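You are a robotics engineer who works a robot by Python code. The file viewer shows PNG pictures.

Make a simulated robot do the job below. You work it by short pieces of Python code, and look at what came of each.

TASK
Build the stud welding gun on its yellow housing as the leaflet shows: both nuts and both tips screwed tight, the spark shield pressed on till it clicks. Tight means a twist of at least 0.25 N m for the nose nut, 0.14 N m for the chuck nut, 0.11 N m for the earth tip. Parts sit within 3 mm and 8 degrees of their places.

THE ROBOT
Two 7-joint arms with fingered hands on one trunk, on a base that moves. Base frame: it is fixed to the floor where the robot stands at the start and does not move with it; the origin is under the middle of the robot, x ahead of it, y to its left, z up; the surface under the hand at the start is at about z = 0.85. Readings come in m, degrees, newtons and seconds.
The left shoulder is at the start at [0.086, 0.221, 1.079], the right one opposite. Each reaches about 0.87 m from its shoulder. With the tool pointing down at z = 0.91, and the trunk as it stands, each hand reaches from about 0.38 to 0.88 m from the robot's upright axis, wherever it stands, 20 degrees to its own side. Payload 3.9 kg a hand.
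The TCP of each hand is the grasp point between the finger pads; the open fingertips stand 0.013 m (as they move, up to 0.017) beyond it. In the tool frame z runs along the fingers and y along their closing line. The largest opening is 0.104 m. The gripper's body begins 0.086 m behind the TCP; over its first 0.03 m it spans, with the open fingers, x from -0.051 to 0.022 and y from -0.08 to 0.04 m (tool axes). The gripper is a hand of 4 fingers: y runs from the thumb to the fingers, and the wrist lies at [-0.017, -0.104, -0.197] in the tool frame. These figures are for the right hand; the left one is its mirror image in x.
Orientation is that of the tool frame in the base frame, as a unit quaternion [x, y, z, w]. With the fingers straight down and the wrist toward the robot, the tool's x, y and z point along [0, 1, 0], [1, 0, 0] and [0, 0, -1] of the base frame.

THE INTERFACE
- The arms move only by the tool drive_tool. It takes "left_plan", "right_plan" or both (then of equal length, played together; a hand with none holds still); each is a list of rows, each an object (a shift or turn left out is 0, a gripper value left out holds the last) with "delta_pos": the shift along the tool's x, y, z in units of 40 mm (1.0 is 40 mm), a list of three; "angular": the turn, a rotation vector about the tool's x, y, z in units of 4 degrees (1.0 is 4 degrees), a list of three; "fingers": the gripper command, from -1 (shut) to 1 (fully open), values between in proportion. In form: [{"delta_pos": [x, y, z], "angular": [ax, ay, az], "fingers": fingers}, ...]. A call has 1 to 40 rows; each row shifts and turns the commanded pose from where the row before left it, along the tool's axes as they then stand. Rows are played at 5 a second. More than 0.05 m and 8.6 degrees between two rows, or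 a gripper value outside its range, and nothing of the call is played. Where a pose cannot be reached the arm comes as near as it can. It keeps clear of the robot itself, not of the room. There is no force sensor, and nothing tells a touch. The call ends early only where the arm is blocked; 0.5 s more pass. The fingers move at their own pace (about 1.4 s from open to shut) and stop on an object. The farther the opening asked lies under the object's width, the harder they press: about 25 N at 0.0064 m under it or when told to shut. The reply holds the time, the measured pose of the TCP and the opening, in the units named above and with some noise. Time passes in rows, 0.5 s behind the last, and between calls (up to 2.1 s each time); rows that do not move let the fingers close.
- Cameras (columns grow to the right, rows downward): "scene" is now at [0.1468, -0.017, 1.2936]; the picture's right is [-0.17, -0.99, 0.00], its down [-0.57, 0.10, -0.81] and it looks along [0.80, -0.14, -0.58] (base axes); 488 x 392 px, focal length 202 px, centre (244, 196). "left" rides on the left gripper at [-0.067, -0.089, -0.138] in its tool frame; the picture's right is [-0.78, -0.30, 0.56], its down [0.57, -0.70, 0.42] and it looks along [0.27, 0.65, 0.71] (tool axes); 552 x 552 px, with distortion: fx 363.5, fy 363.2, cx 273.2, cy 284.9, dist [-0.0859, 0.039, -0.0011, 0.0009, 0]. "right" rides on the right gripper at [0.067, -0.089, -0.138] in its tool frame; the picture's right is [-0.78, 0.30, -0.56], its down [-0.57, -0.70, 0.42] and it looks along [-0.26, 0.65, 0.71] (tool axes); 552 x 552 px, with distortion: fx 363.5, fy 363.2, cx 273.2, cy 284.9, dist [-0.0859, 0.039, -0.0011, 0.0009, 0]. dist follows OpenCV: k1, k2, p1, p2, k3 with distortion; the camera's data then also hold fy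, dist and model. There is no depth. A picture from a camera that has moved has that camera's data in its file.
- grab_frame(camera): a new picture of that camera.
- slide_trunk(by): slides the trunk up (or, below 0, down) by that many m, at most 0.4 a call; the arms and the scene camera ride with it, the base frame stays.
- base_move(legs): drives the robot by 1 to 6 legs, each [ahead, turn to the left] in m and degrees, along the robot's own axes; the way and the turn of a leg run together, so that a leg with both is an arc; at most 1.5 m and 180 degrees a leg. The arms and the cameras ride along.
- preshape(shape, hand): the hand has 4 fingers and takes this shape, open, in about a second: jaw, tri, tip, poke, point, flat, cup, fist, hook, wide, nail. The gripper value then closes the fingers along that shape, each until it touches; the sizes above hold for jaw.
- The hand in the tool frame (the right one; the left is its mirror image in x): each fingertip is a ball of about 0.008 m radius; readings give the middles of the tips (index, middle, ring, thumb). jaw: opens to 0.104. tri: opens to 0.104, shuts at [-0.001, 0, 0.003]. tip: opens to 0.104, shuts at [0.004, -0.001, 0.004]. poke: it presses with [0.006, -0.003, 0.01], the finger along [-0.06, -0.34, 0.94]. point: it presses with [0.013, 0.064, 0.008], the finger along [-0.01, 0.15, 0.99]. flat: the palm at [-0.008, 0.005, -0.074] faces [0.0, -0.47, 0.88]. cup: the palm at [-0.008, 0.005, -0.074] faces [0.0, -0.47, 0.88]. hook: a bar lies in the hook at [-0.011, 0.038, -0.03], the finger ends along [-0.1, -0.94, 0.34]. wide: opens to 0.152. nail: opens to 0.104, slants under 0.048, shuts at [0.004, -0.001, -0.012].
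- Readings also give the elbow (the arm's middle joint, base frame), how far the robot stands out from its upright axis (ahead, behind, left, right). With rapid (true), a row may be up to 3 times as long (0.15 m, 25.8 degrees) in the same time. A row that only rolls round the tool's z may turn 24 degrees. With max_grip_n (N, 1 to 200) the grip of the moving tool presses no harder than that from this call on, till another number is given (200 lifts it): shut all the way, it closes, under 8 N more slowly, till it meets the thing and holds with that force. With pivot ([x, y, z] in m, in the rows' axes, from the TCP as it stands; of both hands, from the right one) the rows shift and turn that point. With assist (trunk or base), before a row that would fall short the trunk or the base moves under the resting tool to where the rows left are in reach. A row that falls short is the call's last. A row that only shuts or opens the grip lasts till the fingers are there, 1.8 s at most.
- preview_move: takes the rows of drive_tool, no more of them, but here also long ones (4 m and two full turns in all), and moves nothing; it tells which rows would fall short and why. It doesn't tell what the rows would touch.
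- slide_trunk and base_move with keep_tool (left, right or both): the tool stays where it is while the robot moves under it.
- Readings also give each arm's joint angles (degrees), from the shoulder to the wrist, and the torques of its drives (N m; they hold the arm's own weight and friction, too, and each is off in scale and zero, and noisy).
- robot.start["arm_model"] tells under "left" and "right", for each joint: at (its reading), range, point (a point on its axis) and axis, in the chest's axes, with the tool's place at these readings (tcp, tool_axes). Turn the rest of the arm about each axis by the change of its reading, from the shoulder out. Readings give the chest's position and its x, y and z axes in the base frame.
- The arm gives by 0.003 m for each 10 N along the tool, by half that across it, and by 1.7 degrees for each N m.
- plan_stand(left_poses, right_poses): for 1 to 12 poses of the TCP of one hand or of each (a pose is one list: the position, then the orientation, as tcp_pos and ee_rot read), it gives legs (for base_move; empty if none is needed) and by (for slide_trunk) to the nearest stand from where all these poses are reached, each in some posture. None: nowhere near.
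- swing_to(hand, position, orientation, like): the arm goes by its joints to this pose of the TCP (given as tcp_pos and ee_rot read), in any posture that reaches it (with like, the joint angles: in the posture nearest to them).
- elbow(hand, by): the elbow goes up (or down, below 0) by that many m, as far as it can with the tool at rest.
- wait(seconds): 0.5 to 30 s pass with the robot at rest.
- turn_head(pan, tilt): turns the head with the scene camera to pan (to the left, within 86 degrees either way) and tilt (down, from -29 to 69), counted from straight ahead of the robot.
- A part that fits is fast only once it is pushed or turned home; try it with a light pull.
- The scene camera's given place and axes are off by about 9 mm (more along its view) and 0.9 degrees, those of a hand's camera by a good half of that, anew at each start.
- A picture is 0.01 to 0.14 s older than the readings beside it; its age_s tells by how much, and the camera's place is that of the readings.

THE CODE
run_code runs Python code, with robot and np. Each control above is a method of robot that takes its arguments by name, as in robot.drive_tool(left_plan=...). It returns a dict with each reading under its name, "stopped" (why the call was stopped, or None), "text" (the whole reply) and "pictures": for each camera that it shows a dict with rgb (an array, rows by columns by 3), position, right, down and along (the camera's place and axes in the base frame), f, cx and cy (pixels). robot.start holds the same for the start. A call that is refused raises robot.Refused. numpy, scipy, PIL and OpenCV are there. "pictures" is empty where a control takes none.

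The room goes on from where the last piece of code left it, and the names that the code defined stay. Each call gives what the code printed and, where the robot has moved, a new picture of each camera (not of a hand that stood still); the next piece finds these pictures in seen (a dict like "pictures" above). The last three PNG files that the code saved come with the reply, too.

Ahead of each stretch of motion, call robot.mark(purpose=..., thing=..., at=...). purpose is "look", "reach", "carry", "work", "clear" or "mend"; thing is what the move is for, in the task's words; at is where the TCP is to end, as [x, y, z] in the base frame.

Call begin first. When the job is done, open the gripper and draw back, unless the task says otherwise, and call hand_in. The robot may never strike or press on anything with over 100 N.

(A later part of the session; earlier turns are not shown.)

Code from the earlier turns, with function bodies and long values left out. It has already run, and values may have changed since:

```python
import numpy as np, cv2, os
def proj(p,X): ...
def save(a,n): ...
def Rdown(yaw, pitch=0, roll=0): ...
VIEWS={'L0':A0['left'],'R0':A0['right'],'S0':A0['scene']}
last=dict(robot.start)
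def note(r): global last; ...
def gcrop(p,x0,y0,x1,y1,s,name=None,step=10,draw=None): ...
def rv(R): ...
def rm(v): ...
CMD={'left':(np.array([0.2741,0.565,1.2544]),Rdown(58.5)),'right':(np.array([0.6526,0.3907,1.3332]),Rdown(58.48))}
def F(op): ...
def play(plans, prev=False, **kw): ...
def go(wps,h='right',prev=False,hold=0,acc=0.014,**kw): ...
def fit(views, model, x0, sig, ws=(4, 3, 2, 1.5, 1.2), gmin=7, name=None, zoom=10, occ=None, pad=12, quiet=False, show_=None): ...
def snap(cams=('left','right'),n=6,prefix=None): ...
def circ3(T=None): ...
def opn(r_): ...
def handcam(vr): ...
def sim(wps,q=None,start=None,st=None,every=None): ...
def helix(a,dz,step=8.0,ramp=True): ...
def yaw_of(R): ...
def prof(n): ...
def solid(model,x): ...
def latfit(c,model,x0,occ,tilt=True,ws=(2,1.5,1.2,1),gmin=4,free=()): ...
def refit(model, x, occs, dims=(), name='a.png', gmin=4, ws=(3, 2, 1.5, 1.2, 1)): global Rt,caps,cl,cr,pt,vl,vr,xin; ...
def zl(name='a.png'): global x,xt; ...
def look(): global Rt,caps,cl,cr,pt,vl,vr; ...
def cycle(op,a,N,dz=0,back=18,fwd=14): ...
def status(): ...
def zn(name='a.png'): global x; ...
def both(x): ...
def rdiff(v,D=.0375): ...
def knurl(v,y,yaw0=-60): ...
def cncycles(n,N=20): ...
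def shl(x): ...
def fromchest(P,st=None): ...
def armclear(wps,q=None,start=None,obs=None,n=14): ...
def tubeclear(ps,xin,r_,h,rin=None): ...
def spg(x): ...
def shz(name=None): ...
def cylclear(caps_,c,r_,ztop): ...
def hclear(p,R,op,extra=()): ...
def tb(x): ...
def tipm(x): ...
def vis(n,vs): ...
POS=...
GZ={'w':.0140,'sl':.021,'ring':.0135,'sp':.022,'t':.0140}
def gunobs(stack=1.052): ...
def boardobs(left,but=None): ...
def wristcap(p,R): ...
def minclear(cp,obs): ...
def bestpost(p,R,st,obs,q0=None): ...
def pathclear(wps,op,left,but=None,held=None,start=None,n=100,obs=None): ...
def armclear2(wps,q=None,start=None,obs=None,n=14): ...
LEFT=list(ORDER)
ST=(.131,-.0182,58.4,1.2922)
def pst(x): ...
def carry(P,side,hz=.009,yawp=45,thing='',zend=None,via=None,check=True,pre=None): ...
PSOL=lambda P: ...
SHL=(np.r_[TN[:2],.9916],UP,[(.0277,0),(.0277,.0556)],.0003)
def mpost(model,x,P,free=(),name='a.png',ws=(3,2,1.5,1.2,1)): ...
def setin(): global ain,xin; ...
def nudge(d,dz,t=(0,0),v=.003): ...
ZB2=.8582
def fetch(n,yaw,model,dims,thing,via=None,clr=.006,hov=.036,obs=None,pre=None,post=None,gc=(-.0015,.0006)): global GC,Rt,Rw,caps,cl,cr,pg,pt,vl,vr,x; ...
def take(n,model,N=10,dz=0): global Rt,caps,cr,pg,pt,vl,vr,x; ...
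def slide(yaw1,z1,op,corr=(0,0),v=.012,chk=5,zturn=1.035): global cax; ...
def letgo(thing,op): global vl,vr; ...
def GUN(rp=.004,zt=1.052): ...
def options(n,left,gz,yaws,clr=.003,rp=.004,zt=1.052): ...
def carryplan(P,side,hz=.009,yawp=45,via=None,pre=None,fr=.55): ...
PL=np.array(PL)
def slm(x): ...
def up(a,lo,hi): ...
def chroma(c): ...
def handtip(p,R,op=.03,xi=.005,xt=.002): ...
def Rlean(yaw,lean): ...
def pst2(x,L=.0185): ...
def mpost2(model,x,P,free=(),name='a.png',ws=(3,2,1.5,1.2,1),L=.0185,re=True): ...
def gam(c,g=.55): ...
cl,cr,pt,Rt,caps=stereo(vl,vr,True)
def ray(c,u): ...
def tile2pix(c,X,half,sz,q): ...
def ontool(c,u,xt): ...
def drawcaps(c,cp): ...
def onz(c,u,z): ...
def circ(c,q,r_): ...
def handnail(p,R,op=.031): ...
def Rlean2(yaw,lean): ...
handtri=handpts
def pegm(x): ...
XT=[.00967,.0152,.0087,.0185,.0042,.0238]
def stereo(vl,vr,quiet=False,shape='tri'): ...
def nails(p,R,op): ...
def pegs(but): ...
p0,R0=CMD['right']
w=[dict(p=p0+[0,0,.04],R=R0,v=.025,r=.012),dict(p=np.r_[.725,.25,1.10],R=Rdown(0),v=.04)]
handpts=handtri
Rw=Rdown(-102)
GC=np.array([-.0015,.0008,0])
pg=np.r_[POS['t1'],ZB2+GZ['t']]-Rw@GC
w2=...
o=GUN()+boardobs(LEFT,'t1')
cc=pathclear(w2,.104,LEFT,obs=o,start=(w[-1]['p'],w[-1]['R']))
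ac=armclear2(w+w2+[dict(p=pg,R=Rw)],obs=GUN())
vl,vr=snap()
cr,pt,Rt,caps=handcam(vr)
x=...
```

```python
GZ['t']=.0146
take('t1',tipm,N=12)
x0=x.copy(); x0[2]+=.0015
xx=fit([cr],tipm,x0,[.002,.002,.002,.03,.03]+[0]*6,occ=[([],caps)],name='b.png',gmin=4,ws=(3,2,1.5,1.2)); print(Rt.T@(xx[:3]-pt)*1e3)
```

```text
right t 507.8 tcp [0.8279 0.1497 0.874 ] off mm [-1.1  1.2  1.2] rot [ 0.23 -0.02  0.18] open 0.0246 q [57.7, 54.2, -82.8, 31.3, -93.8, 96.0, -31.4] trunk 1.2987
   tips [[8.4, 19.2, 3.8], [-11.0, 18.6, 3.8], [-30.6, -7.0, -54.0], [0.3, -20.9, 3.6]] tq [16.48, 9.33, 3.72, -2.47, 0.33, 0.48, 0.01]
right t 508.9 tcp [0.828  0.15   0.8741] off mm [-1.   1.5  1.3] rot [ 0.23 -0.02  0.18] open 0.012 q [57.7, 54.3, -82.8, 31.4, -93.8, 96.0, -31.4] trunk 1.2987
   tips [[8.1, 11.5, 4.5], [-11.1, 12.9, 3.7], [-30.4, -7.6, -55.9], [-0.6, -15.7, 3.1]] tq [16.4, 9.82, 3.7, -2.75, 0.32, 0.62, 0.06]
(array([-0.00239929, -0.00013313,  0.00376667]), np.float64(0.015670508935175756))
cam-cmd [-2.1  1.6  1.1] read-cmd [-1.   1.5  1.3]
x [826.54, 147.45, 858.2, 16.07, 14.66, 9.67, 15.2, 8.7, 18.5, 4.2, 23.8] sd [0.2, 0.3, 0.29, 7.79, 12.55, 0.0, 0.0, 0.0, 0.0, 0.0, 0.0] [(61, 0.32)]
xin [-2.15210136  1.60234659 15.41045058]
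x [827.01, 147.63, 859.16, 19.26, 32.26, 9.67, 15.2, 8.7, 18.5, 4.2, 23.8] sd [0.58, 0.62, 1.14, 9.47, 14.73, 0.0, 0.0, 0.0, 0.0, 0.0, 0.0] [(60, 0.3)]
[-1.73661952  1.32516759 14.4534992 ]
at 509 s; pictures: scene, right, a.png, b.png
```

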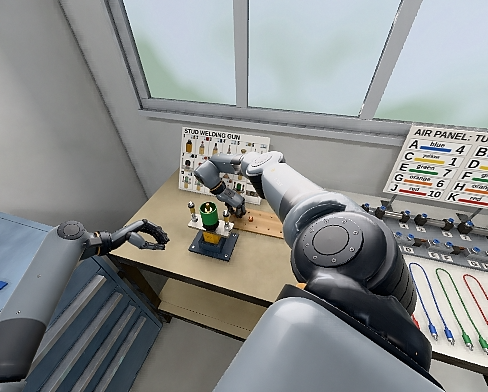

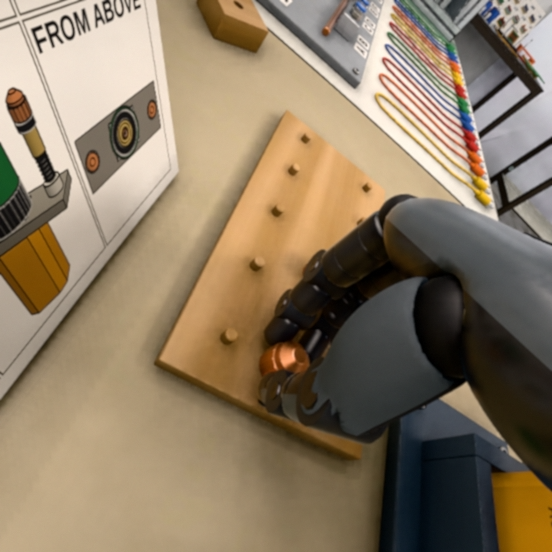

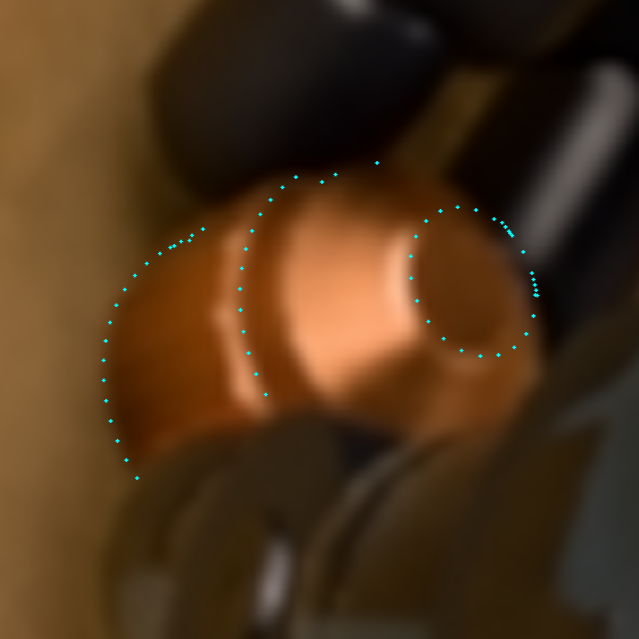

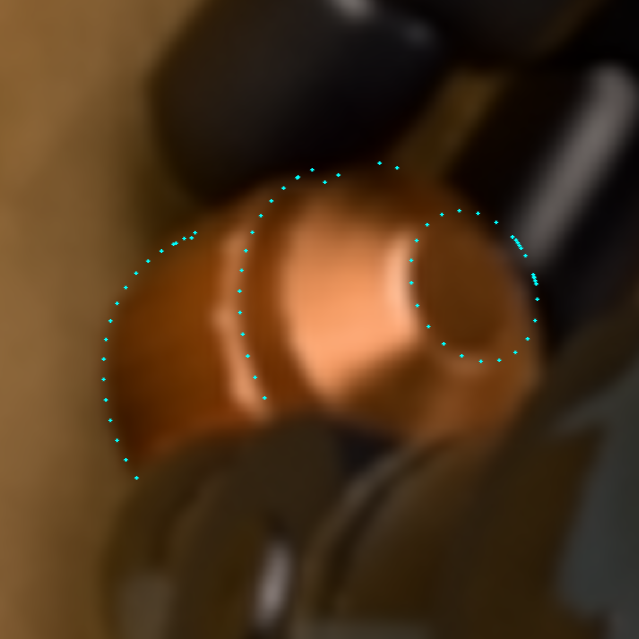

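```python
xin=np.array([-.0016,.0006,.0140]); ain=np.array([0,0,-1.])
w=carryplan(PL,'L',via=[.795,.195])
r=carry(PL,'L',thing='earth tip',via=[.795,.195],zend=1.058)
print(circ3())
x,d,t,dz=mpost2(tipm,x,PL,L=.0105)
```

```text
end q [  74   97  -83  111 -112   49 -123] least margin 14 j6 at 12/72 max err 0.0000 min|q6| 49
{'shield': 25, 'chuck': 33, 'PL': 0, 'leaf': 97} 40
end q [  74   97  -83  111 -112   49 -123] least margin 14 j6 at 12/72 max err 0.0000 min|q6| 49
{'shield': 25, 'chuck': 33, 'PL': 0, 'leaf': 97} 40
right t 514.3 tcp [0.6936 0.2735 1.0744] off mm [-1.2  0.7  0. ] rot [ 0.06 -0.15  0.08] open 0.0115 q [78.1, 98.3, -85.4, 112.0, -110.5, 50.6, -123.5] trunk 1.2963
   tips [[8.1, 11.5, 4.5], [-11.8, 12.4, 2.8], [-29.1, -4.2, -64.1], [-0.6, -15.7, 3.1]] tq [11.13, 5.04, 9.0, -2.18, 0.27, -0.56, 0.15]
(array([-0.00239651, -0.00013402,  0.00346667]), np.float64(0.015669307787220962))
tool-cmd [-1.08  0.4  -0.11] [ 0.08 -0.08 -0.11]
joint [ 695.43  273.03 1060.34] tilt [-2.27 -1.83] in tool [-1.3   1.03 13.96]
lateral [1.84 1.03] -> off [1.63 1.22] tilt [-3.93 -1.84] dz [8.52 9.59] target [694.2  271.85] [1051.84 1050.67]
at 514 s; pictures: scene, right, a.png
```

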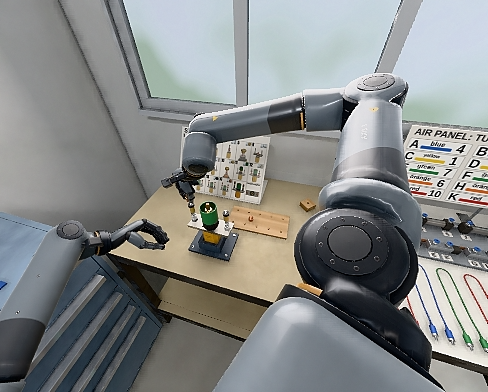

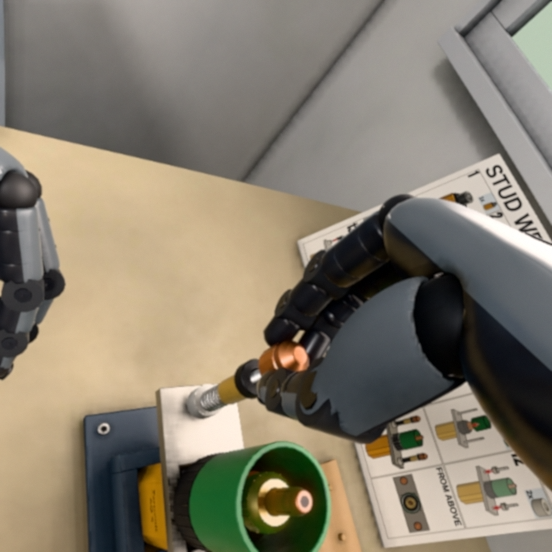

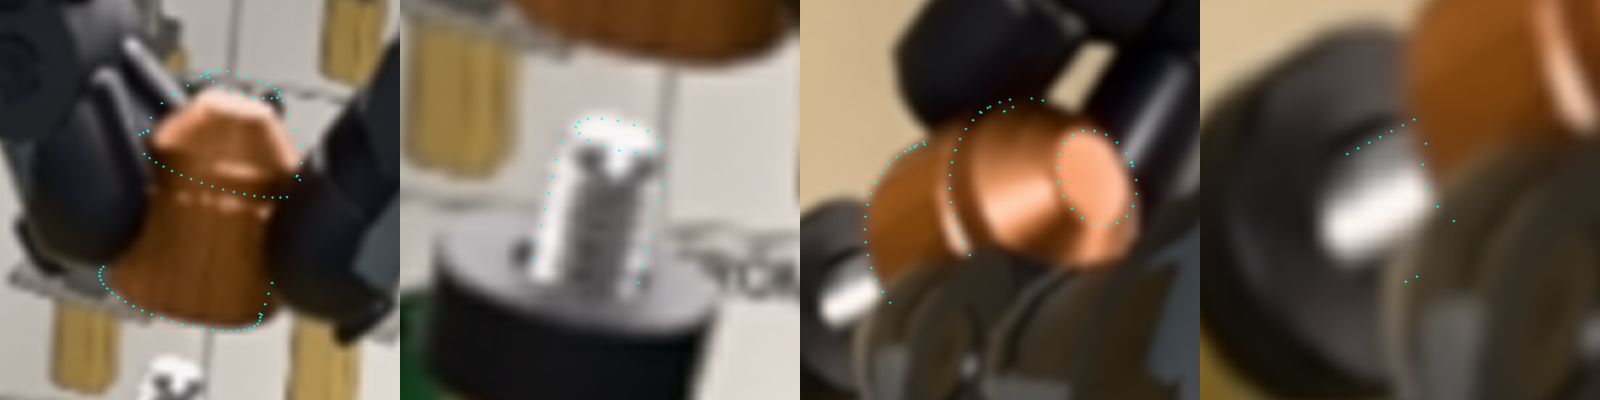

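```python
x0=x.copy(); x0[5:]=[.0096,.0132,.0086,.0168,.0040,.0224]
x2=fit([cl,cr],tipm,x0,[.0015,.0015,.002,.05,.05,.0003,.001,.0004,.001,.0004,.001],ws=(2,1.5,1.2,1),gmin=4,occ=[([PSOL(PL),SHL],caps)]*2,name='b.png')
x2,d,t,dz=mpost2(tipm,x2,PL,L=.0105,re=False)
```

```text
x [695.66, 272.73, 1060.55, -31.2, 1.23, 10.03, 13.02, 8.94, 17.12, 4.3, 21.51] sd [0.22, 0.17, 0.12, 11.28, 9.35, 0.16, 0.17, 0.16, 0.55, 0.09, 0.15] [(73, 0.28), (55, 0.28)]
lateral [0.55 0.73] -> off [-0.18  0.71] tilt [-0.2   0.46] dz [8.66 9.95] target [694.19 271.85] [1051.84 1050.67]
at 514 s; pictures: b.png, a.png
```

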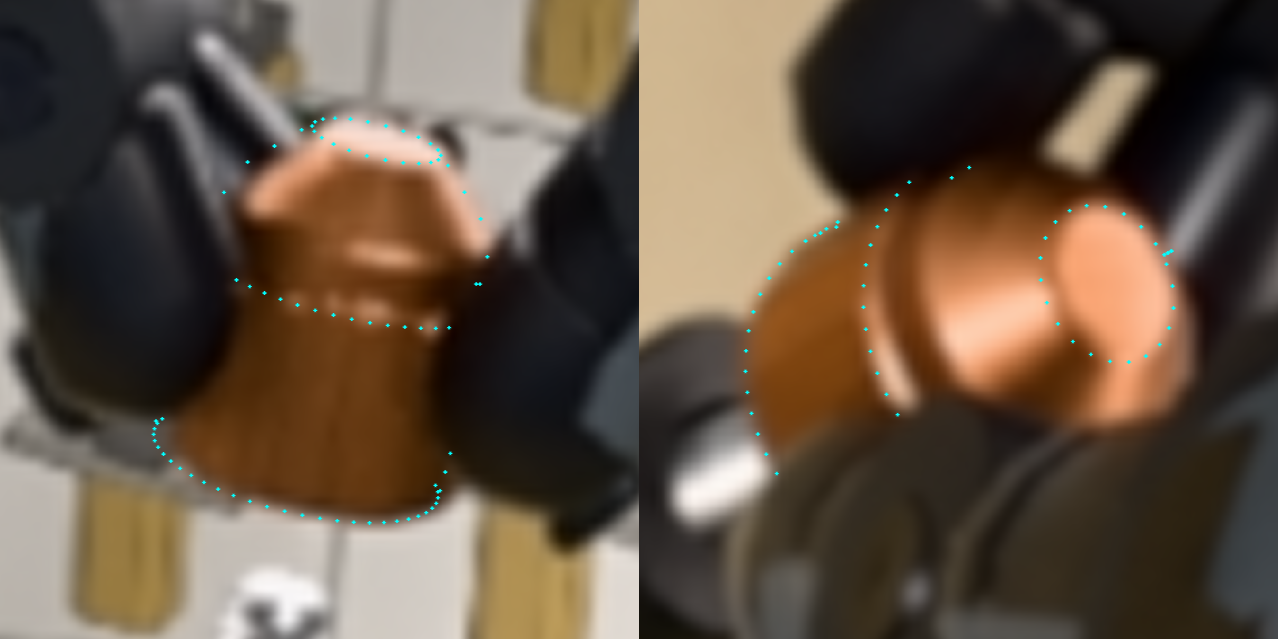

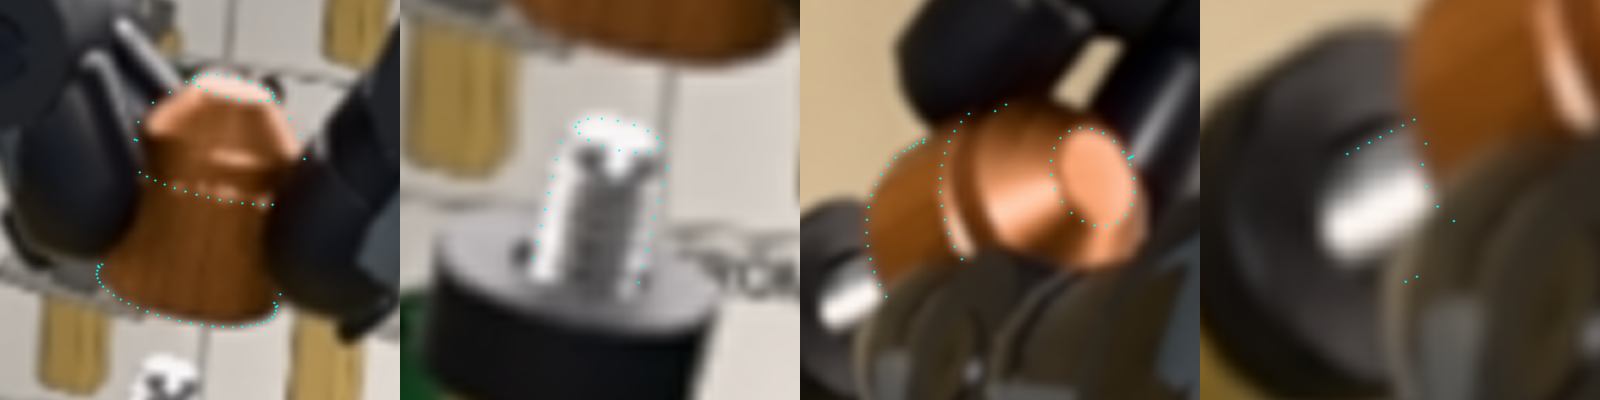

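```python
def chroma(c,k=1.6,mix=0.):
    c=dict(c); im=c.get('rgbf',c['rgb']).astype(np.float32); C=np.clip((im[...,0]-im[...,1])*k*1.5+20,0,255); c['rgbf']=np.dstack([C]*3).astype(np.float32); c['rgb']=c['rgbf'].astype(np.uint8); return c
x0=x2.copy(); x0[5:]=[.00965,.013,.0086,.0168,.0041,.0216]; x0[3:5]=[0,0]; x0[:2]=[.6947,.2726]
a,l,i1=latfit(chroma(cl),tipm,x0,([PSOL(PL),SHL],caps),free=[(5,.0005),(7,.0005)]); print(np.round(a*1e3,2),l@(a[:2]-[.69419,.27185])*1e3,np.degrees(l@a[3:5]))
a2,l,i2=latfit(cl,tipm,x0,([PSOL(PL),SHL],caps),ws=(1.2,1)); print(np.round(a2*1e3,2),l@(a2[:2]-[.69419,.27185])*1e3,np.degrees(l@a2[3:5]))
a3,l3,i3=latfit(cr,tipm,x0,([PSOL(PL),SHL],caps),ws=(1.5,1.2,1)); print(np.round(a3*1e3,2),l3@(a3[:2]-[.69419,.27185])*1e3,np.degrees(l3@a3[3:5]),l,l3)
save(np.hstack([cv2.resize(i,(520,520)) for i in (i1,i2,i3)]),'a.png')
```

```text
[ 694.47  272.17 1060.68    7.69   14.64    9.64   13.      8.39   16.8     4.1    21.6 ] 0.41117815683090486 0.9476398776513767
[ 694.49  272.2  1060.42    3.09    5.87    9.65   13.      8.6    16.8     4.1    21.6 ] 0.4541910294052055 0.38007633850245043
[ 694.67  272.89 1060.8    -1.17   10.42    9.65   13.      8.6    16.8     4.1    21.6 ] 0.98135785309296 0.6006512177432787 [0.465147   0.88523345] [-0.11129023  0.99378795]
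at 514 s; pictures: a.png
```

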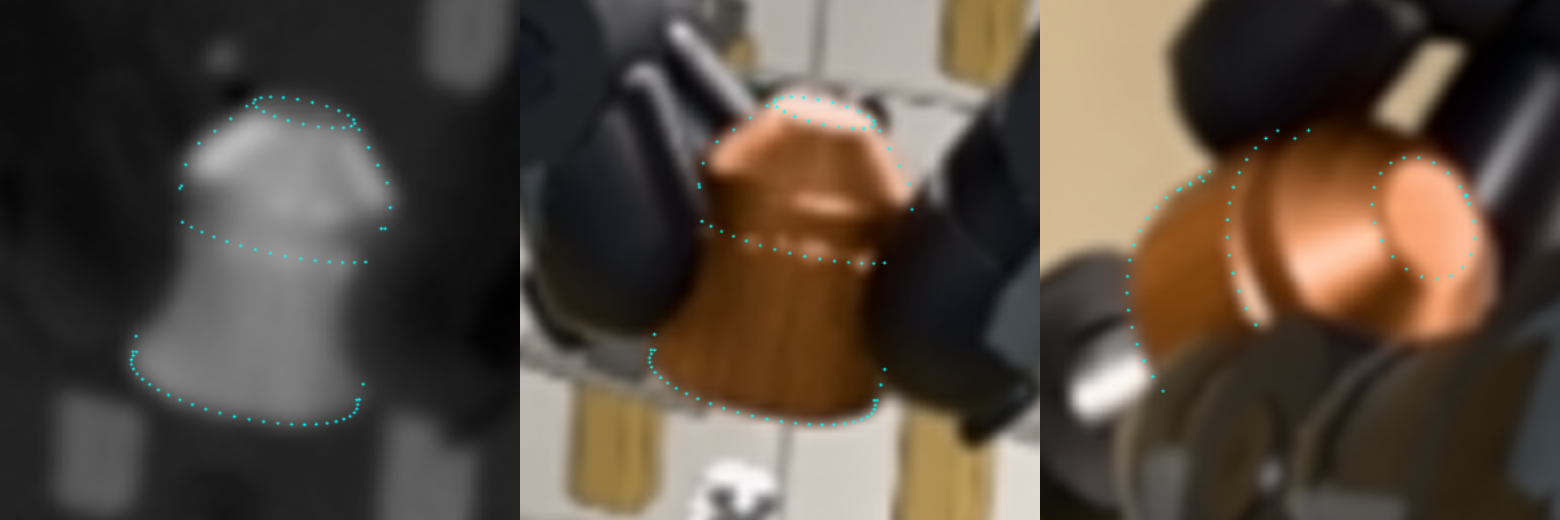

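```python
XT=[.00965,.013,.0085,.0168,.0041,.0216]
x=x0.copy(); x[:3]=[.69345+.0003,.2727,1.0606]; x[3:5]=[0,.009]; x[5:]=XT; setin(); print(xin*1e3)
def mtip(P,tg=None,L=.0105):
    global x,xin
    look(); x0=x.copy(); x0[:3]=pt+Rt@xin; x0[3:5]=(Rt@ain)[:2]; oc=([PSOL(P),SHL],caps)
    a,l1,i1=latfit(chroma(cl),tipm,x0,oc,ws=(2,1.5,1.2,1)); b,l2,i2=latfit(cr,tipm,x0,oc,ws=(1.5,1.2,1))
    ob=([solid(tipm,x0),SHL],caps); pm=lambda y:pst2(y,L); xp=np.r_[P,0,0,.00385,.0008]
    try: c1,_,i3=latfit(cl,pm,xp,ob,tilt=False)
    except Exception: c1,i3=xp,i1*0
    Lm=np.array([l1,l2]); tg=np.array(P[:2] if tg is None else tg)
    D=np.array([l1@(a[:2]-c1[:2]),l2@(b[:2]-tg)]); d=np.linalg.solve(Lm,D); t=np.linalg.solve(Lm,[l1@a[3:5],l2@b[3:5]]); pos=np.linalg.solve(Lm,[l1@a[:2],l2@b[:2]])
    x=x0; x[:2]=pos; x[2]=a[2]; 
    print('lat',np.round(D*1e3,2),'off',np.round(d*1e3,2),'pos',np.round(pos*1e3,2),'post lat vs stored %.2f'%(l1@(c1[:2]-tg)*1e3),'tilt',np.round(np.degrees(t),2),'z',np.round([a[2]*1e3,b[2]*1e3],2),'in tool',np.round(Rt.T@(x[:3]-pt)*1e3,2))
    u=proj(cl,np.r_[P[:2],1.05]); 
    save(np.hstack([i1,i3,i2,gcrop(gam(cl,.75),u[0]-36,u[1]-36,u[0]+36,u[1]+36,400/72+1e-6)[:400,:400]]),'a.png')
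    return d,t
TGL=np.array([.6945,.27175])
nudge(np.array([-.0005,.0005]),.0058)
d,t=mtip(PL,TGL)
```

```text
[-0.34911587 -0.39537856 13.69273561]
right t 515.3 tcp [0.6925 0.2736 1.0691] off mm [-2.8  1.3  0.5] rot [ 0.06 -0.15 -0.18] open 0.0119 q [77.5, 98.1, -85.6, 112.0, -111.4, 50.0, -122.7] trunk 1.2963
   tips [[8.1, 11.5, 4.5], [-11.8, 12.4, 2.8], [-29.1, -4.2, -64.1], [-0.6, -15.7, 3.1]] tq [12.11, 5.5, 8.99, -2.16, 0.42, -0.42, 0.01]
tool-cmd [-1.93 -0.01 -0.41] [ 0.09 -0.1  -0.13]
lat [0.26 0.26] off [0.06 0.27] pos [694.87 272.05] post lat vs stored 0.18 tilt [-2.62 -0.33] z [1054.93 1056.1 ] in tool [-1.2   0.83 13.26]
at 515 s; pictures: scene, right, a.png
```

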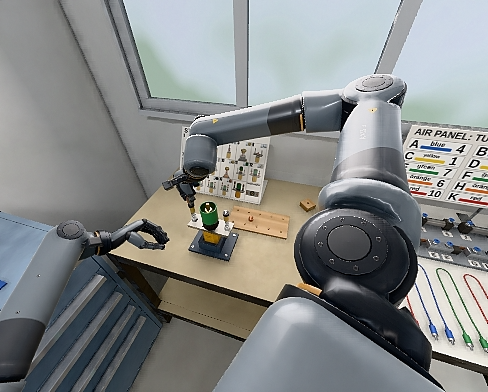

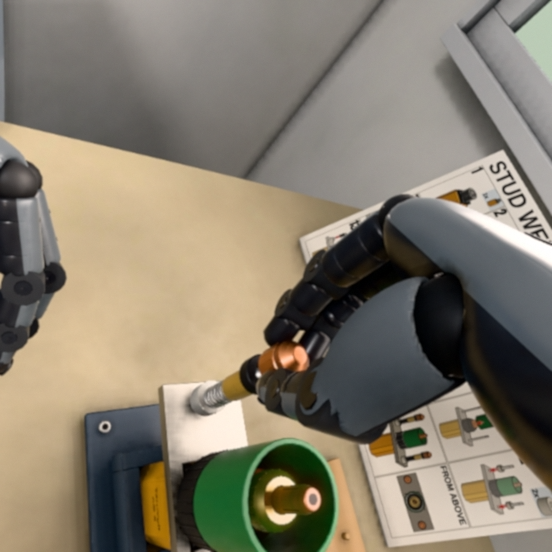

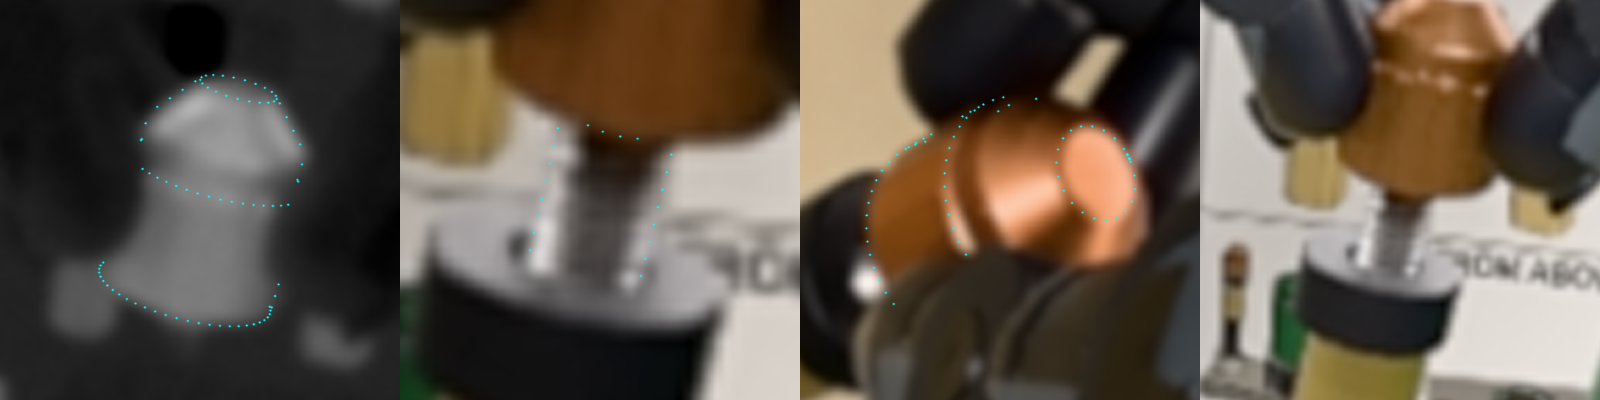

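```python
xin=np.array([-.0008,.0002,.0135])
nudge(np.array([-.0003,0]),.0062,v=.0025)
d,t=mtip(PL,TGL); status()
```

```text
right t 516.2 tcp [0.6947 0.2739 1.0634] off mm [-0.9  1.6  1. ] rot [ 0.06 -0.15 -0.18] open 0.0119 q [76.9, 97.6, -85.8, 111.6, -112.1, 49.5, -122.2] trunk 1.2963
   tips [[8.1, 11.5, 4.5], [-11.8, 12.4, 2.8], [-29.1, -4.2, -64.1], [-0.6, -15.7, 3.1]] tq [11.5, 5.22, 8.97, -2.12, 0.26, -0.53, 0.13]
tool-cmd [-1.29 -0.1  -0.73] [ 0.12 -0.18 -0.2 ]
lat [0.32 0.15] off [0.34 0.19] pos [695.42 272.  ] post lat vs stored 0.33 tilt [-2.33  0.32] z [1048.55 1048.33] in tool [-0.89  0.56 13.12]
  t 516.2 tips x [  8.1 -11.8  -0.6] y [ 11.5  12.4 -15.7] yaw lag -0.20 tq [-2.12, 0.26, -0.53, 0.13] dz -0.7
at 516 s; pictures: scene, right, a.png
```

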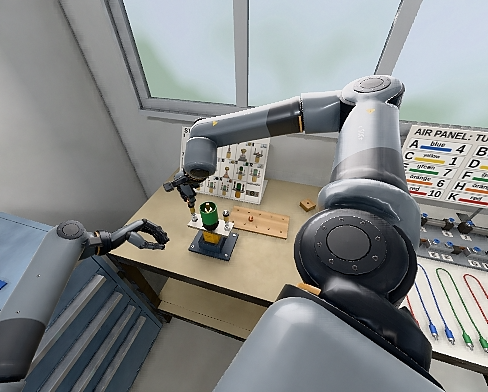

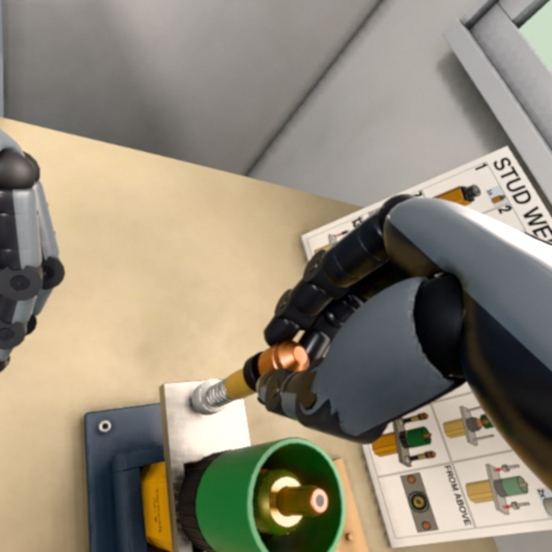

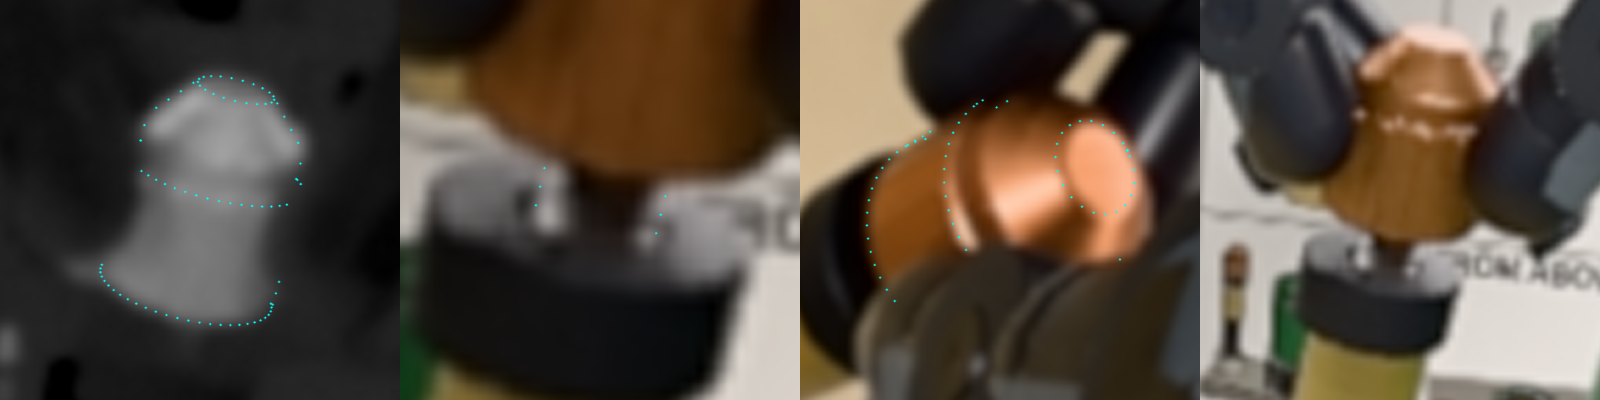

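```python
nudge(np.array([0,0.]),.0045,v=.0025)
d,t=mtip(PL,TGL); status()
```

```text
right t 517.1 tcp [0.694  0.2742 1.0587] off mm [-1.6  1.9  0.8] rot [ 0.17 -0.19 -0.03] open 0.0113 q [76.6, 97.4, -85.8, 111.6, -112.8, 49.2, -121.7] trunk 1.2957
   tips [[8.1, 11.5, 4.5], [-10.7, 12.1, 4.3], [-29.1, -4.2, -64.1], [0.3, -14.6, 1.8]] tq [10.47, 5.04, 7.39, -1.61, 0.33, -0.11, 0.02]
tool-cmd [-1.69  0.41  1.11] [ 0.21 -0.3  -0.19]
lat [-0.37  0.6 ] off [-1.59  0.42] pos [693.48 272.24] post lat vs stored 0.32 tilt [3.44 0.18] z [1046.6  1046.26] in tool [ 1.00e-02 -7.60e-01  1.24e+01]
  t 517.1 tips x [  8.1 -10.7   0.3] y [ 11.5  12.1 -14.6] yaw lag -0.19 tq [-1.61, 0.33, -0.11, 0.02] dz 1.1
at 517 s; pictures: scene, a.png
```

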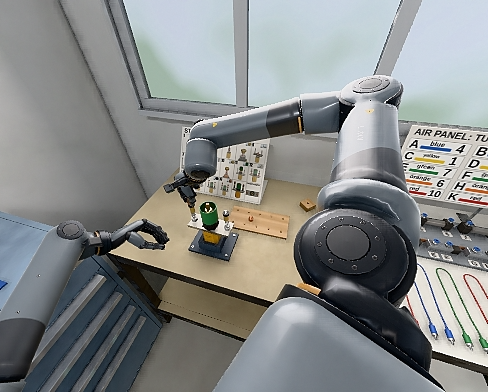

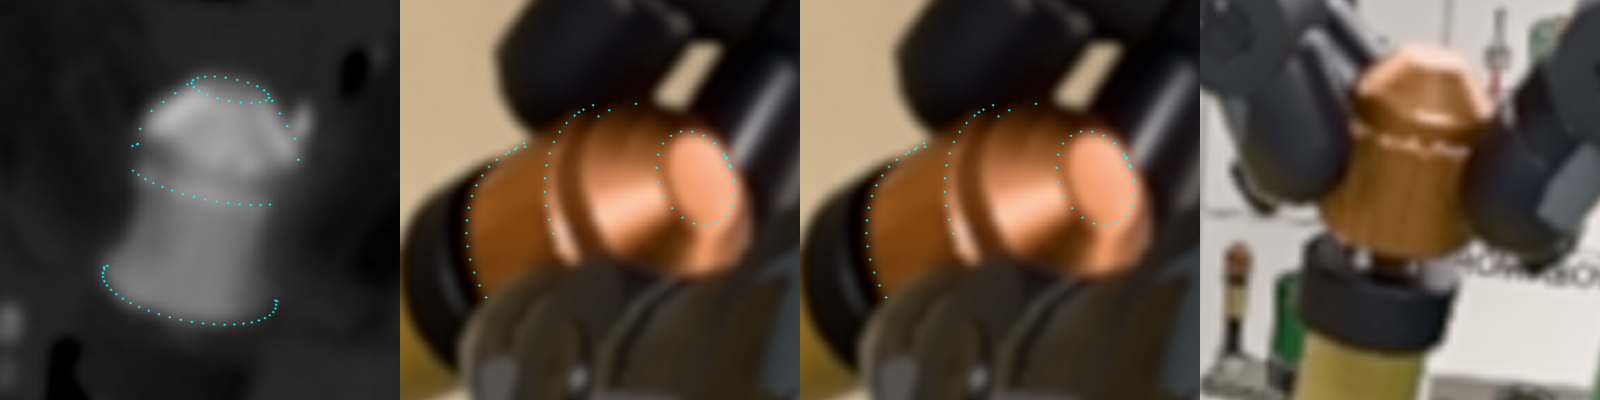

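```python
def rng(P,zs,yaws,op):
    for yw in yaws:
        s=''
        for z in zs:
            R=Rdown(yw); p=np.r_[P[:2],z]-R@[-.001,.0003,0]; o=hclear(p,R,op); o2=hclear(p,R,.012); s+='  z%.3f sh %.1f/%.1f ch %.1f'%(z,o2['shield']*1e3,o['shield']*1e3,o['chuck']*1e3)
        print(yw,s)
rng(PL,(1.058,1.052,1.048),(75,65,55,45,20,-10,-30,-40,-50,-60),.0235)
p0,R0=CMD['right']
for a in (-45,-55,-65):
    sim([dict(p=p0,R=Rdown(0)),dict(p=p0,R=Rdown(a))])
sim([dict(p=p0,R=Rdown(55)),dict(p=p0,R=Rdown(70))])
```

```text
75   z1.058 sh 13.3/8.2 ch 18.1  z1.052 sh 10.6/5.5 ch 16.9  z1.048 sh 7.8/3.8 ch 15.9
65   z1.058 sh 14.0/9.1 ch 18.2  z1.052 sh 10.9/6.6 ch 17.0  z1.048 sh 7.7/4.6 ch 16.9
55   z1.058 sh 15.2/10.7 ch 19.8  z1.052 sh 11.4/8.5 ch 18.6  z1.048 sh 8.3/5.4 ch 18.5
45   z1.058 sh 16.8/13.0 ch 22.5  z1.052 sh 12.6/10.3 ch 21.5  z1.048 sh 9.7/7.1 ch 21.4
20   z1.058 sh 22.0/20.5 ch 32.9  z1.052 sh 18.2/17.5 ch 31.4  z1.048 sh 15.9/15.2 ch 28.9
-10   z1.058 sh 19.9/21.7 ch 30.6  z1.052 sh 19.1/21.0 ch 26.3  z1.048 sh 19.1/20.9 ch 23.7
-30   z1.058 sh 15.0/14.7 ch 23.2  z1.052 sh 14.1/13.7 ch 18.5  z1.048 sh 13.9/13.7 ch 15.7
-40   z1.058 sh 13.2/11.7 ch 21.2  z1.052 sh 12.0/10.5 ch 16.2  z1.048 sh 11.5/10.1 ch 13.1
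-50   z1.058 sh 11.9/9.2 ch 20.9  z1.052 sh 10.4/7.7 ch 15.7  z1.048 sh 9.4/7.0 ch 12.6
-60   z1.058 sh 11.2/7.6 ch 21.6  z1.052 sh 9.3/5.7 ch 17.3  z1.048 sh 8.1/4.5 ch 14.4
end q [  80   69  -83   87 -107  106  -44] least margin 9 j6 at 23/24 max err 0.0000 min|q6| 50
end q [  80   67  -83   82 -104  109  -38] least margin 6 j6 at 23/24 max err 0.0000 min|q6| 50
end q [  79   64  -82   77 -100  112  -31] least margin 3 j6 at 23/24 max err 0.0000 min|q6| 50
end q [  70  100  -85  106  -86   34 -169] least margin 3 j7 at 23/24 max err 0.0000 min|q6| 34
at 517 s; pictures: none, as the robot has not moved
```

```python
p0,R0=CMD['right']; xin=np.array([-.0009,.0002,.0125]); cax=p0+R0@xin
robot.mark(purpose='work',thing='earth tip',at=[float(p0[0]),float(p0[1]),float(p0[2]-.005)])
ps=helix(-90,-.0001); r=play({'right':(ps,[None]*len(ps))})
look(); status()
def tipz(P,z0,name='a.png'):
    # height of the tip's flat top, from the left camera
    x0=np.r_[P[:2],z0,0,0,XT]
    a,l1,i1=latfit(chroma(cl),tipm,x0,([SHL],caps),ws=(2,1.5,1.2,1),tilt=False)
    u=proj(cl,np.r_[P[:2],1.045]); u2=proj(cr,np.r_[P[:2],1.048])
    save(np.hstack([i1,gcrop(gam(cl,.75),u[0]-40,u[1]-40,u[0]+40,u[1]+40,5)[:400,:400],gcrop(gam(cr,.75),u2[0]-55,u2[1]-55,u2[0]+55,u2[1]+55,400/110+1e-6)[:400,:400]]),name)
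    print('tip bottom z %.2f'%(a[2]*1e3),'tool z %.2f'%(pt[2]*1e3)); return a[2]
tipz(TGL,1.0463)
```

```text
right t 520.1 tcp [0.6948 0.2753 1.0601] off mm [-2.1  2.7  2.3] rot [ 0.19 -0.17  0.03] open 0.011 q [77.8, 68.8, -80.1, 87.4, -108.8, 107.3, -44.3] trunk 1.2956
   tips [[8.1, 11.5, 4.5], [-11.4, 12.1, 3.1], [-29.1, -4.2, -64.1], [0.9, -14.5, 4.1]] tq [14.97, 5.71, 6.88, -1.17, 0.41, 0.88, 0.03]
tool-cmd [-1.78  0.16  0.93] [ 0.07 -0.13  0.05]
  t 520.1 tips x [  8.1 -11.4   0.9] y [ 11.5  12.1 -14.5] yaw lag 0.05 tq [-1.17, 0.41, 0.88, 0.03] dz 0.9
tip bottom z 1046.03 tool z 1058.73
at 520 s; pictures: scene, right, a.png
```

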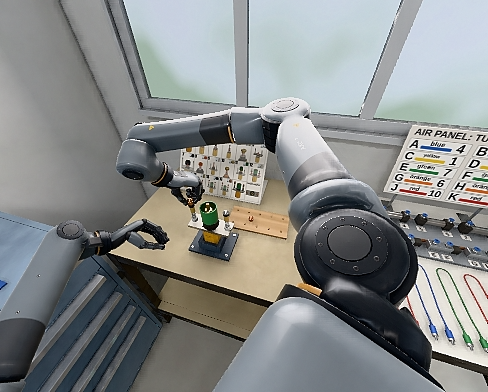

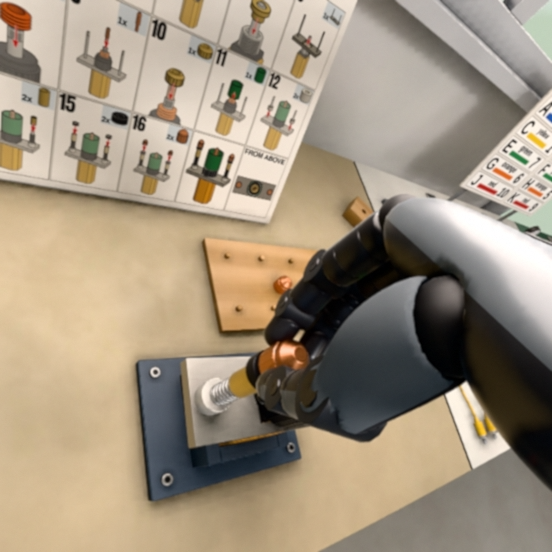

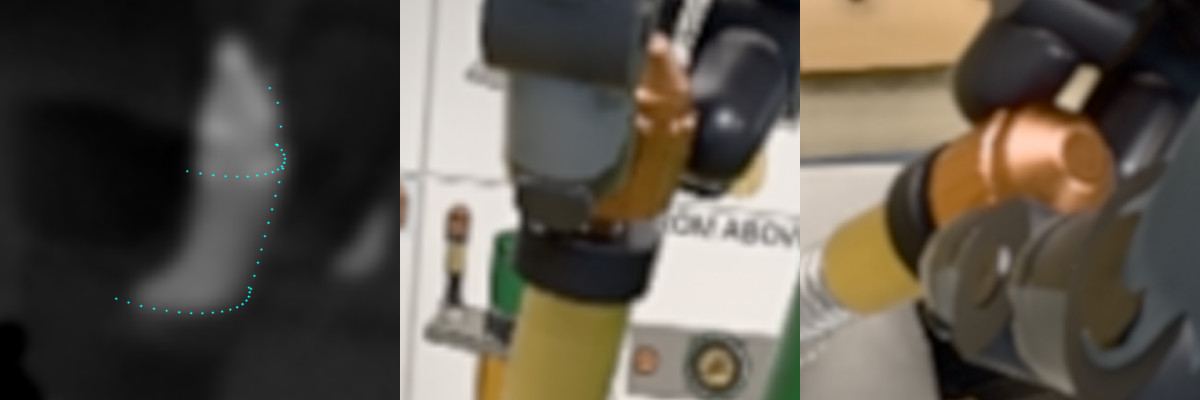

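```python
def cycle2(op,a,N,dz=0,push=0,shift=(0,0),back=18,fwd=14,a_back=None):
    ab=a if a_back is None else a_back
    p,R=CMD['right']; n=int(np.ceil(ab/back))+1; m=int(np.ceil(a/fwd))+1
    R1=R@rm([0,0,-np.radians(ab)]); dv=np.r_[shift,dz]
    rows=[{'fingers':F(op)}]+[{'angular':[0,0,float(-ab*s/4)]} for s in np.diff(np.r_[0,prof(n)])]+[{'delta_pos':(R1.T@dv/.04).tolist()},{'fingers':-1}]
    if push: rows+=[{'delta_pos':[0,0,push/.04]}]
    rows+=[{'angular':[0,0,float(a*s/4)]} for s in np.diff(np.r_[0,prof(m)])]
    r=note(robot.drive_tool(right_plan=rows,max_grip_n=N)); CMD['right']=(p+dv+R[:,2]*push,R1@rm([0,0,np.radians(a)])); 
    if r.get('stopped'): print('STOPPED',r['stopped'])
    return r
p0,R0=CMD['right']; print(p0,yaw_of(R0),R0[:,2])
sh=(cax-Rdown(5)@xin-p0)[:2]; print(sh*1e3)
cycle2(.0235,100,12,dz=.0008,push=.0012,shift=sh)
look(); status(); tipz(TGL,1.0458)
```

```text
[0.69691716 0.27258995 1.0578    ] -45.0 [ 0.  0. -1.]
[-0.77265385  0.10132662]
tool-cmd [-0.59  0.5   0.35] [-0.34 -0.43 -0.17]
  t 526.5 tips x [  8.1 -10.7  -0.1] y [ 11.5  13.  -15.2] yaw lag -0.17 tq [-0.71, 0.79, 0.71, -0.07] dz 0.3
tip bottom z 1045.74 tool z 1057.75
at 526 s; pictures: scene, a.png
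```

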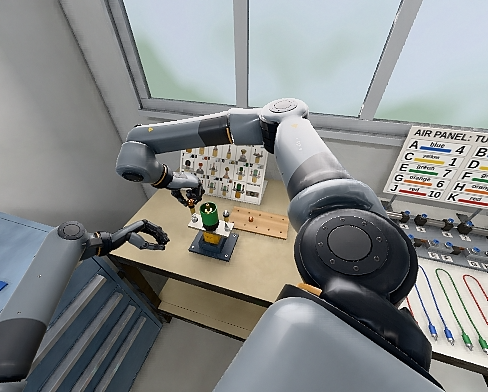

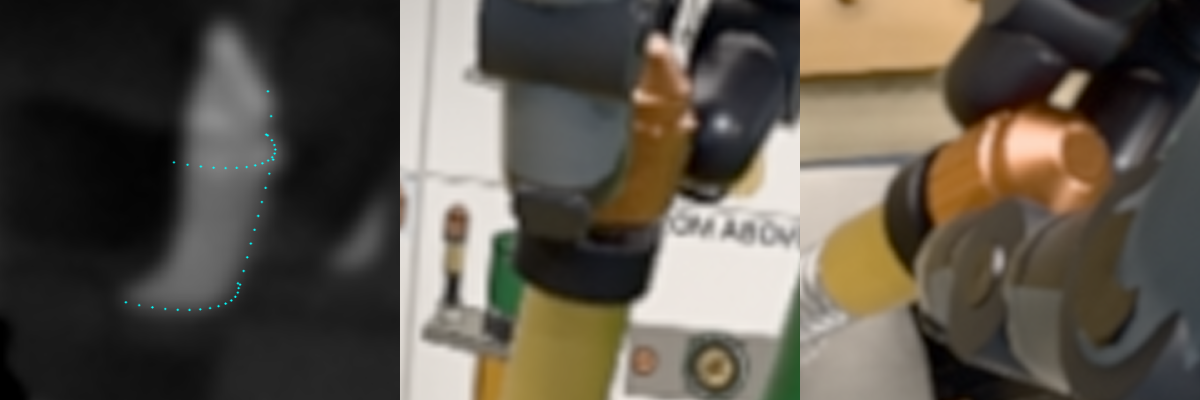

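```python
zt_=1.0457
for i in range(3):
    cycle2(.0235,100,12,dz=-.00028)
    look(); status(); zt_=tipz(TGL,zt_-.00028)
```

```text
tool-cmd [-1.21  0.17 -0.68] [-0.32 -0.19 -0.25]
  t 532.2 tips x [  8.4 -10.8   0.8] y [ 13.   12.4 -14.1] yaw lag -0.25 tq [-0.92, 0.64, 0.89, 0.03] dz -0.7
tip bottom z 1045.14 tool z 1056.44
tool-cmd [-1.15  0.16 -1.01] [-0.18 -0.3  -0.01]
  t 538.0 tips x [  8.4 -10.8  -1.8] y [ 12.4  12.4 -14.6] yaw lag -0.01 tq [-1.36, 0.49, 0.84, -0.03] dz -1.0
tip bottom z 1045.02 tool z 1055.83
tool-cmd [-0.47 -0.24 -0.42] [-0.09 -0.13 -0.05]
  t 543.8 tips x [  8.  -10.3   0.1] y [ 11.8   9.9 -16.5] yaw lag -0.05 tq [-0.67, 0.67, 0.57, 0.04] dz -0.4
tip bottom z 1044.09 tool z 1056.14
at 544 s; pictures: scene, a.png
```

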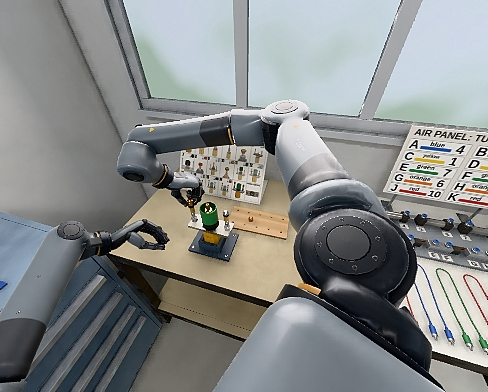

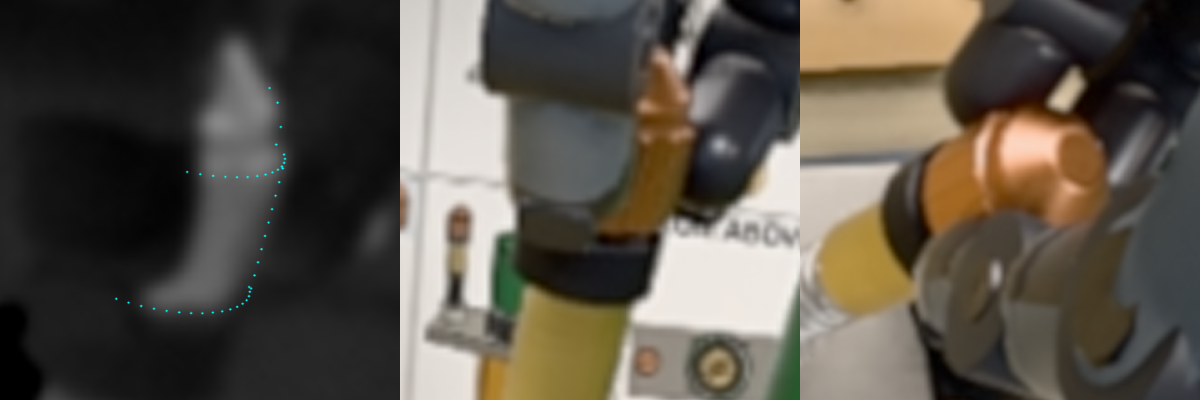

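```python
def screw(P,n,dz,N=12,a=100,op=.0235):
    global zt_
    for i in range(n):
        r=cycle2(op,a,N,dz=dz)
        look(); s=status(); zt_=tipz(P,zt_+dz)
        if r.get('stopped') or last['right_joint torques'][6]>.17 or s<-1.2: print('resistance',s); return True
    return False
screw(TGL,4,-.00045)
```

```text
tool-cmd [-0.81 -0.69 -0.39] [-0.03 -0.32  0.19]
  t 549.5 tips x [  8.  -10.8   0.1] y [ 10.4  10.3 -16.5] yaw lag 0.19 tq [-0.83, 0.82, 0.52, 0.04] dz -0.4
tip bottom z 1043.82 tool z 1055.72
tool-cmd [-1.44  0.04 -0.44] [-0.26 -0.04 -0.06]
  t 555.3 tips x [  7.8 -10.8  -1.5] y [ 11.9  10.3 -15.2] yaw lag -0.06 tq [-1.82, -0.01, 0.47, 0.2] dz -0.4
tip bottom z 1043.39 tool z 1055.22
resistance 4.440892098500626e-16
at 555 s; pictures: scene, a.png
```

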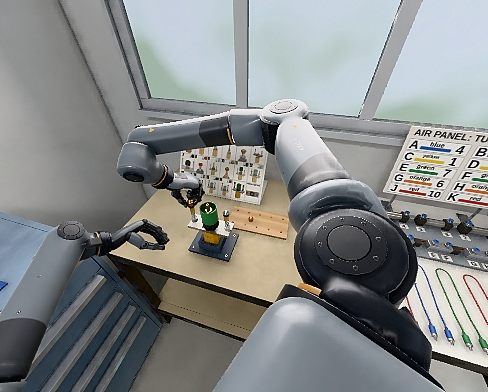

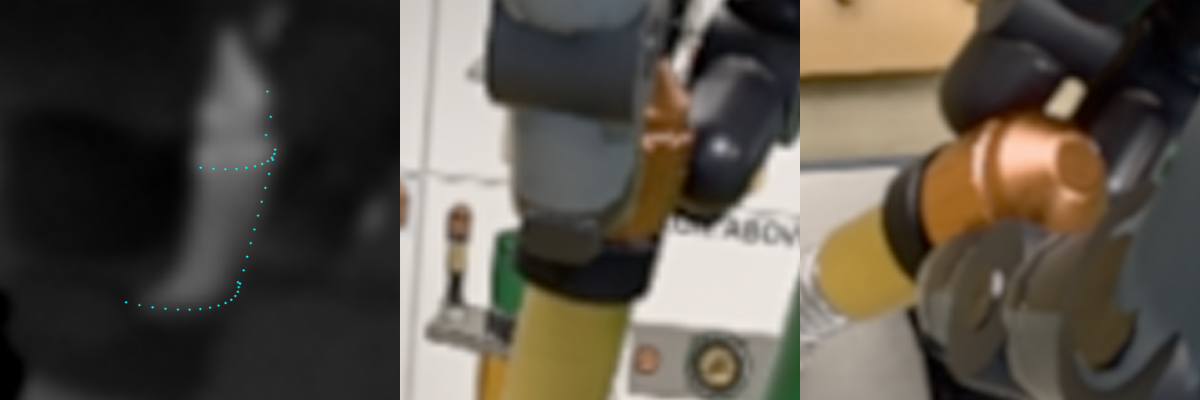

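```python
def screw(P,n,dz,N=12,a=100,op=.0235):
    global zt_
    for i in range(n):
        r=cycle2(op,a,N,dz=dz)
        look(); s=status(); zt_=tipz(P,zt_+dz); lag=np.degrees(rv(Rt@CMD['right'][1].T))[2]
        if r.get('stopped') or (last['right_joint torques'][6]>.17 and lag>.15) or s<-1.2 or lag>.45: print('resistance',s); return True
    return False
screw(TGL,4,-.00042,N=15)
```

```text
tool-cmd [-1.64 -0.44 -0.58] [ 0.01 -0.21 -0.06]
  t 561.2 tips x [  7.8 -10.8  -1.5] y [ 11.9  10.3 -15.2] yaw lag -0.06 tq [-2.06, -0.08, 0.57, 0.14] dz -0.6
tip bottom z 1043.15 tool z 1054.66
tool-cmd [-1.   -0.04 -0.44] [-0.17 -0.2  -0.2 ]
  t 567.3 tips x [  8.4 -10.8  -0.3] y [ 13.   11.5 -13.8] yaw lag -0.20 tq [-1.91, 0.16, 0.9, 0.12] dz -0.4
tip bottom z 1043.04 tool z 1054.38
tool-cmd [-1.15  0.18 -0.32] [-0.27 -0.19  0.13]
  t 573.5 tips x [  8.4 -11.    1.1] y [ 13.   11.9 -14.1] yaw lag 0.13 tq [-0.66, 0.54, 0.88, 0.05] dz -0.3
tip bottom z 1043.16 tool z 1054.08
tool-cmd [-1.23 -0.21 -0.47] [-0.21 -0.11  0.17]
  t 579.7 tips x [  8.3 -10.3   0. ] y [ 12.1  11.5 -16.2] yaw lag 0.17 tq [-1.17, 0.28, 0.32, 0.14] dz -0.5
tip bottom z 1042.19 tool z 1053.51
at 580 s; pictures: scene, a.png
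```

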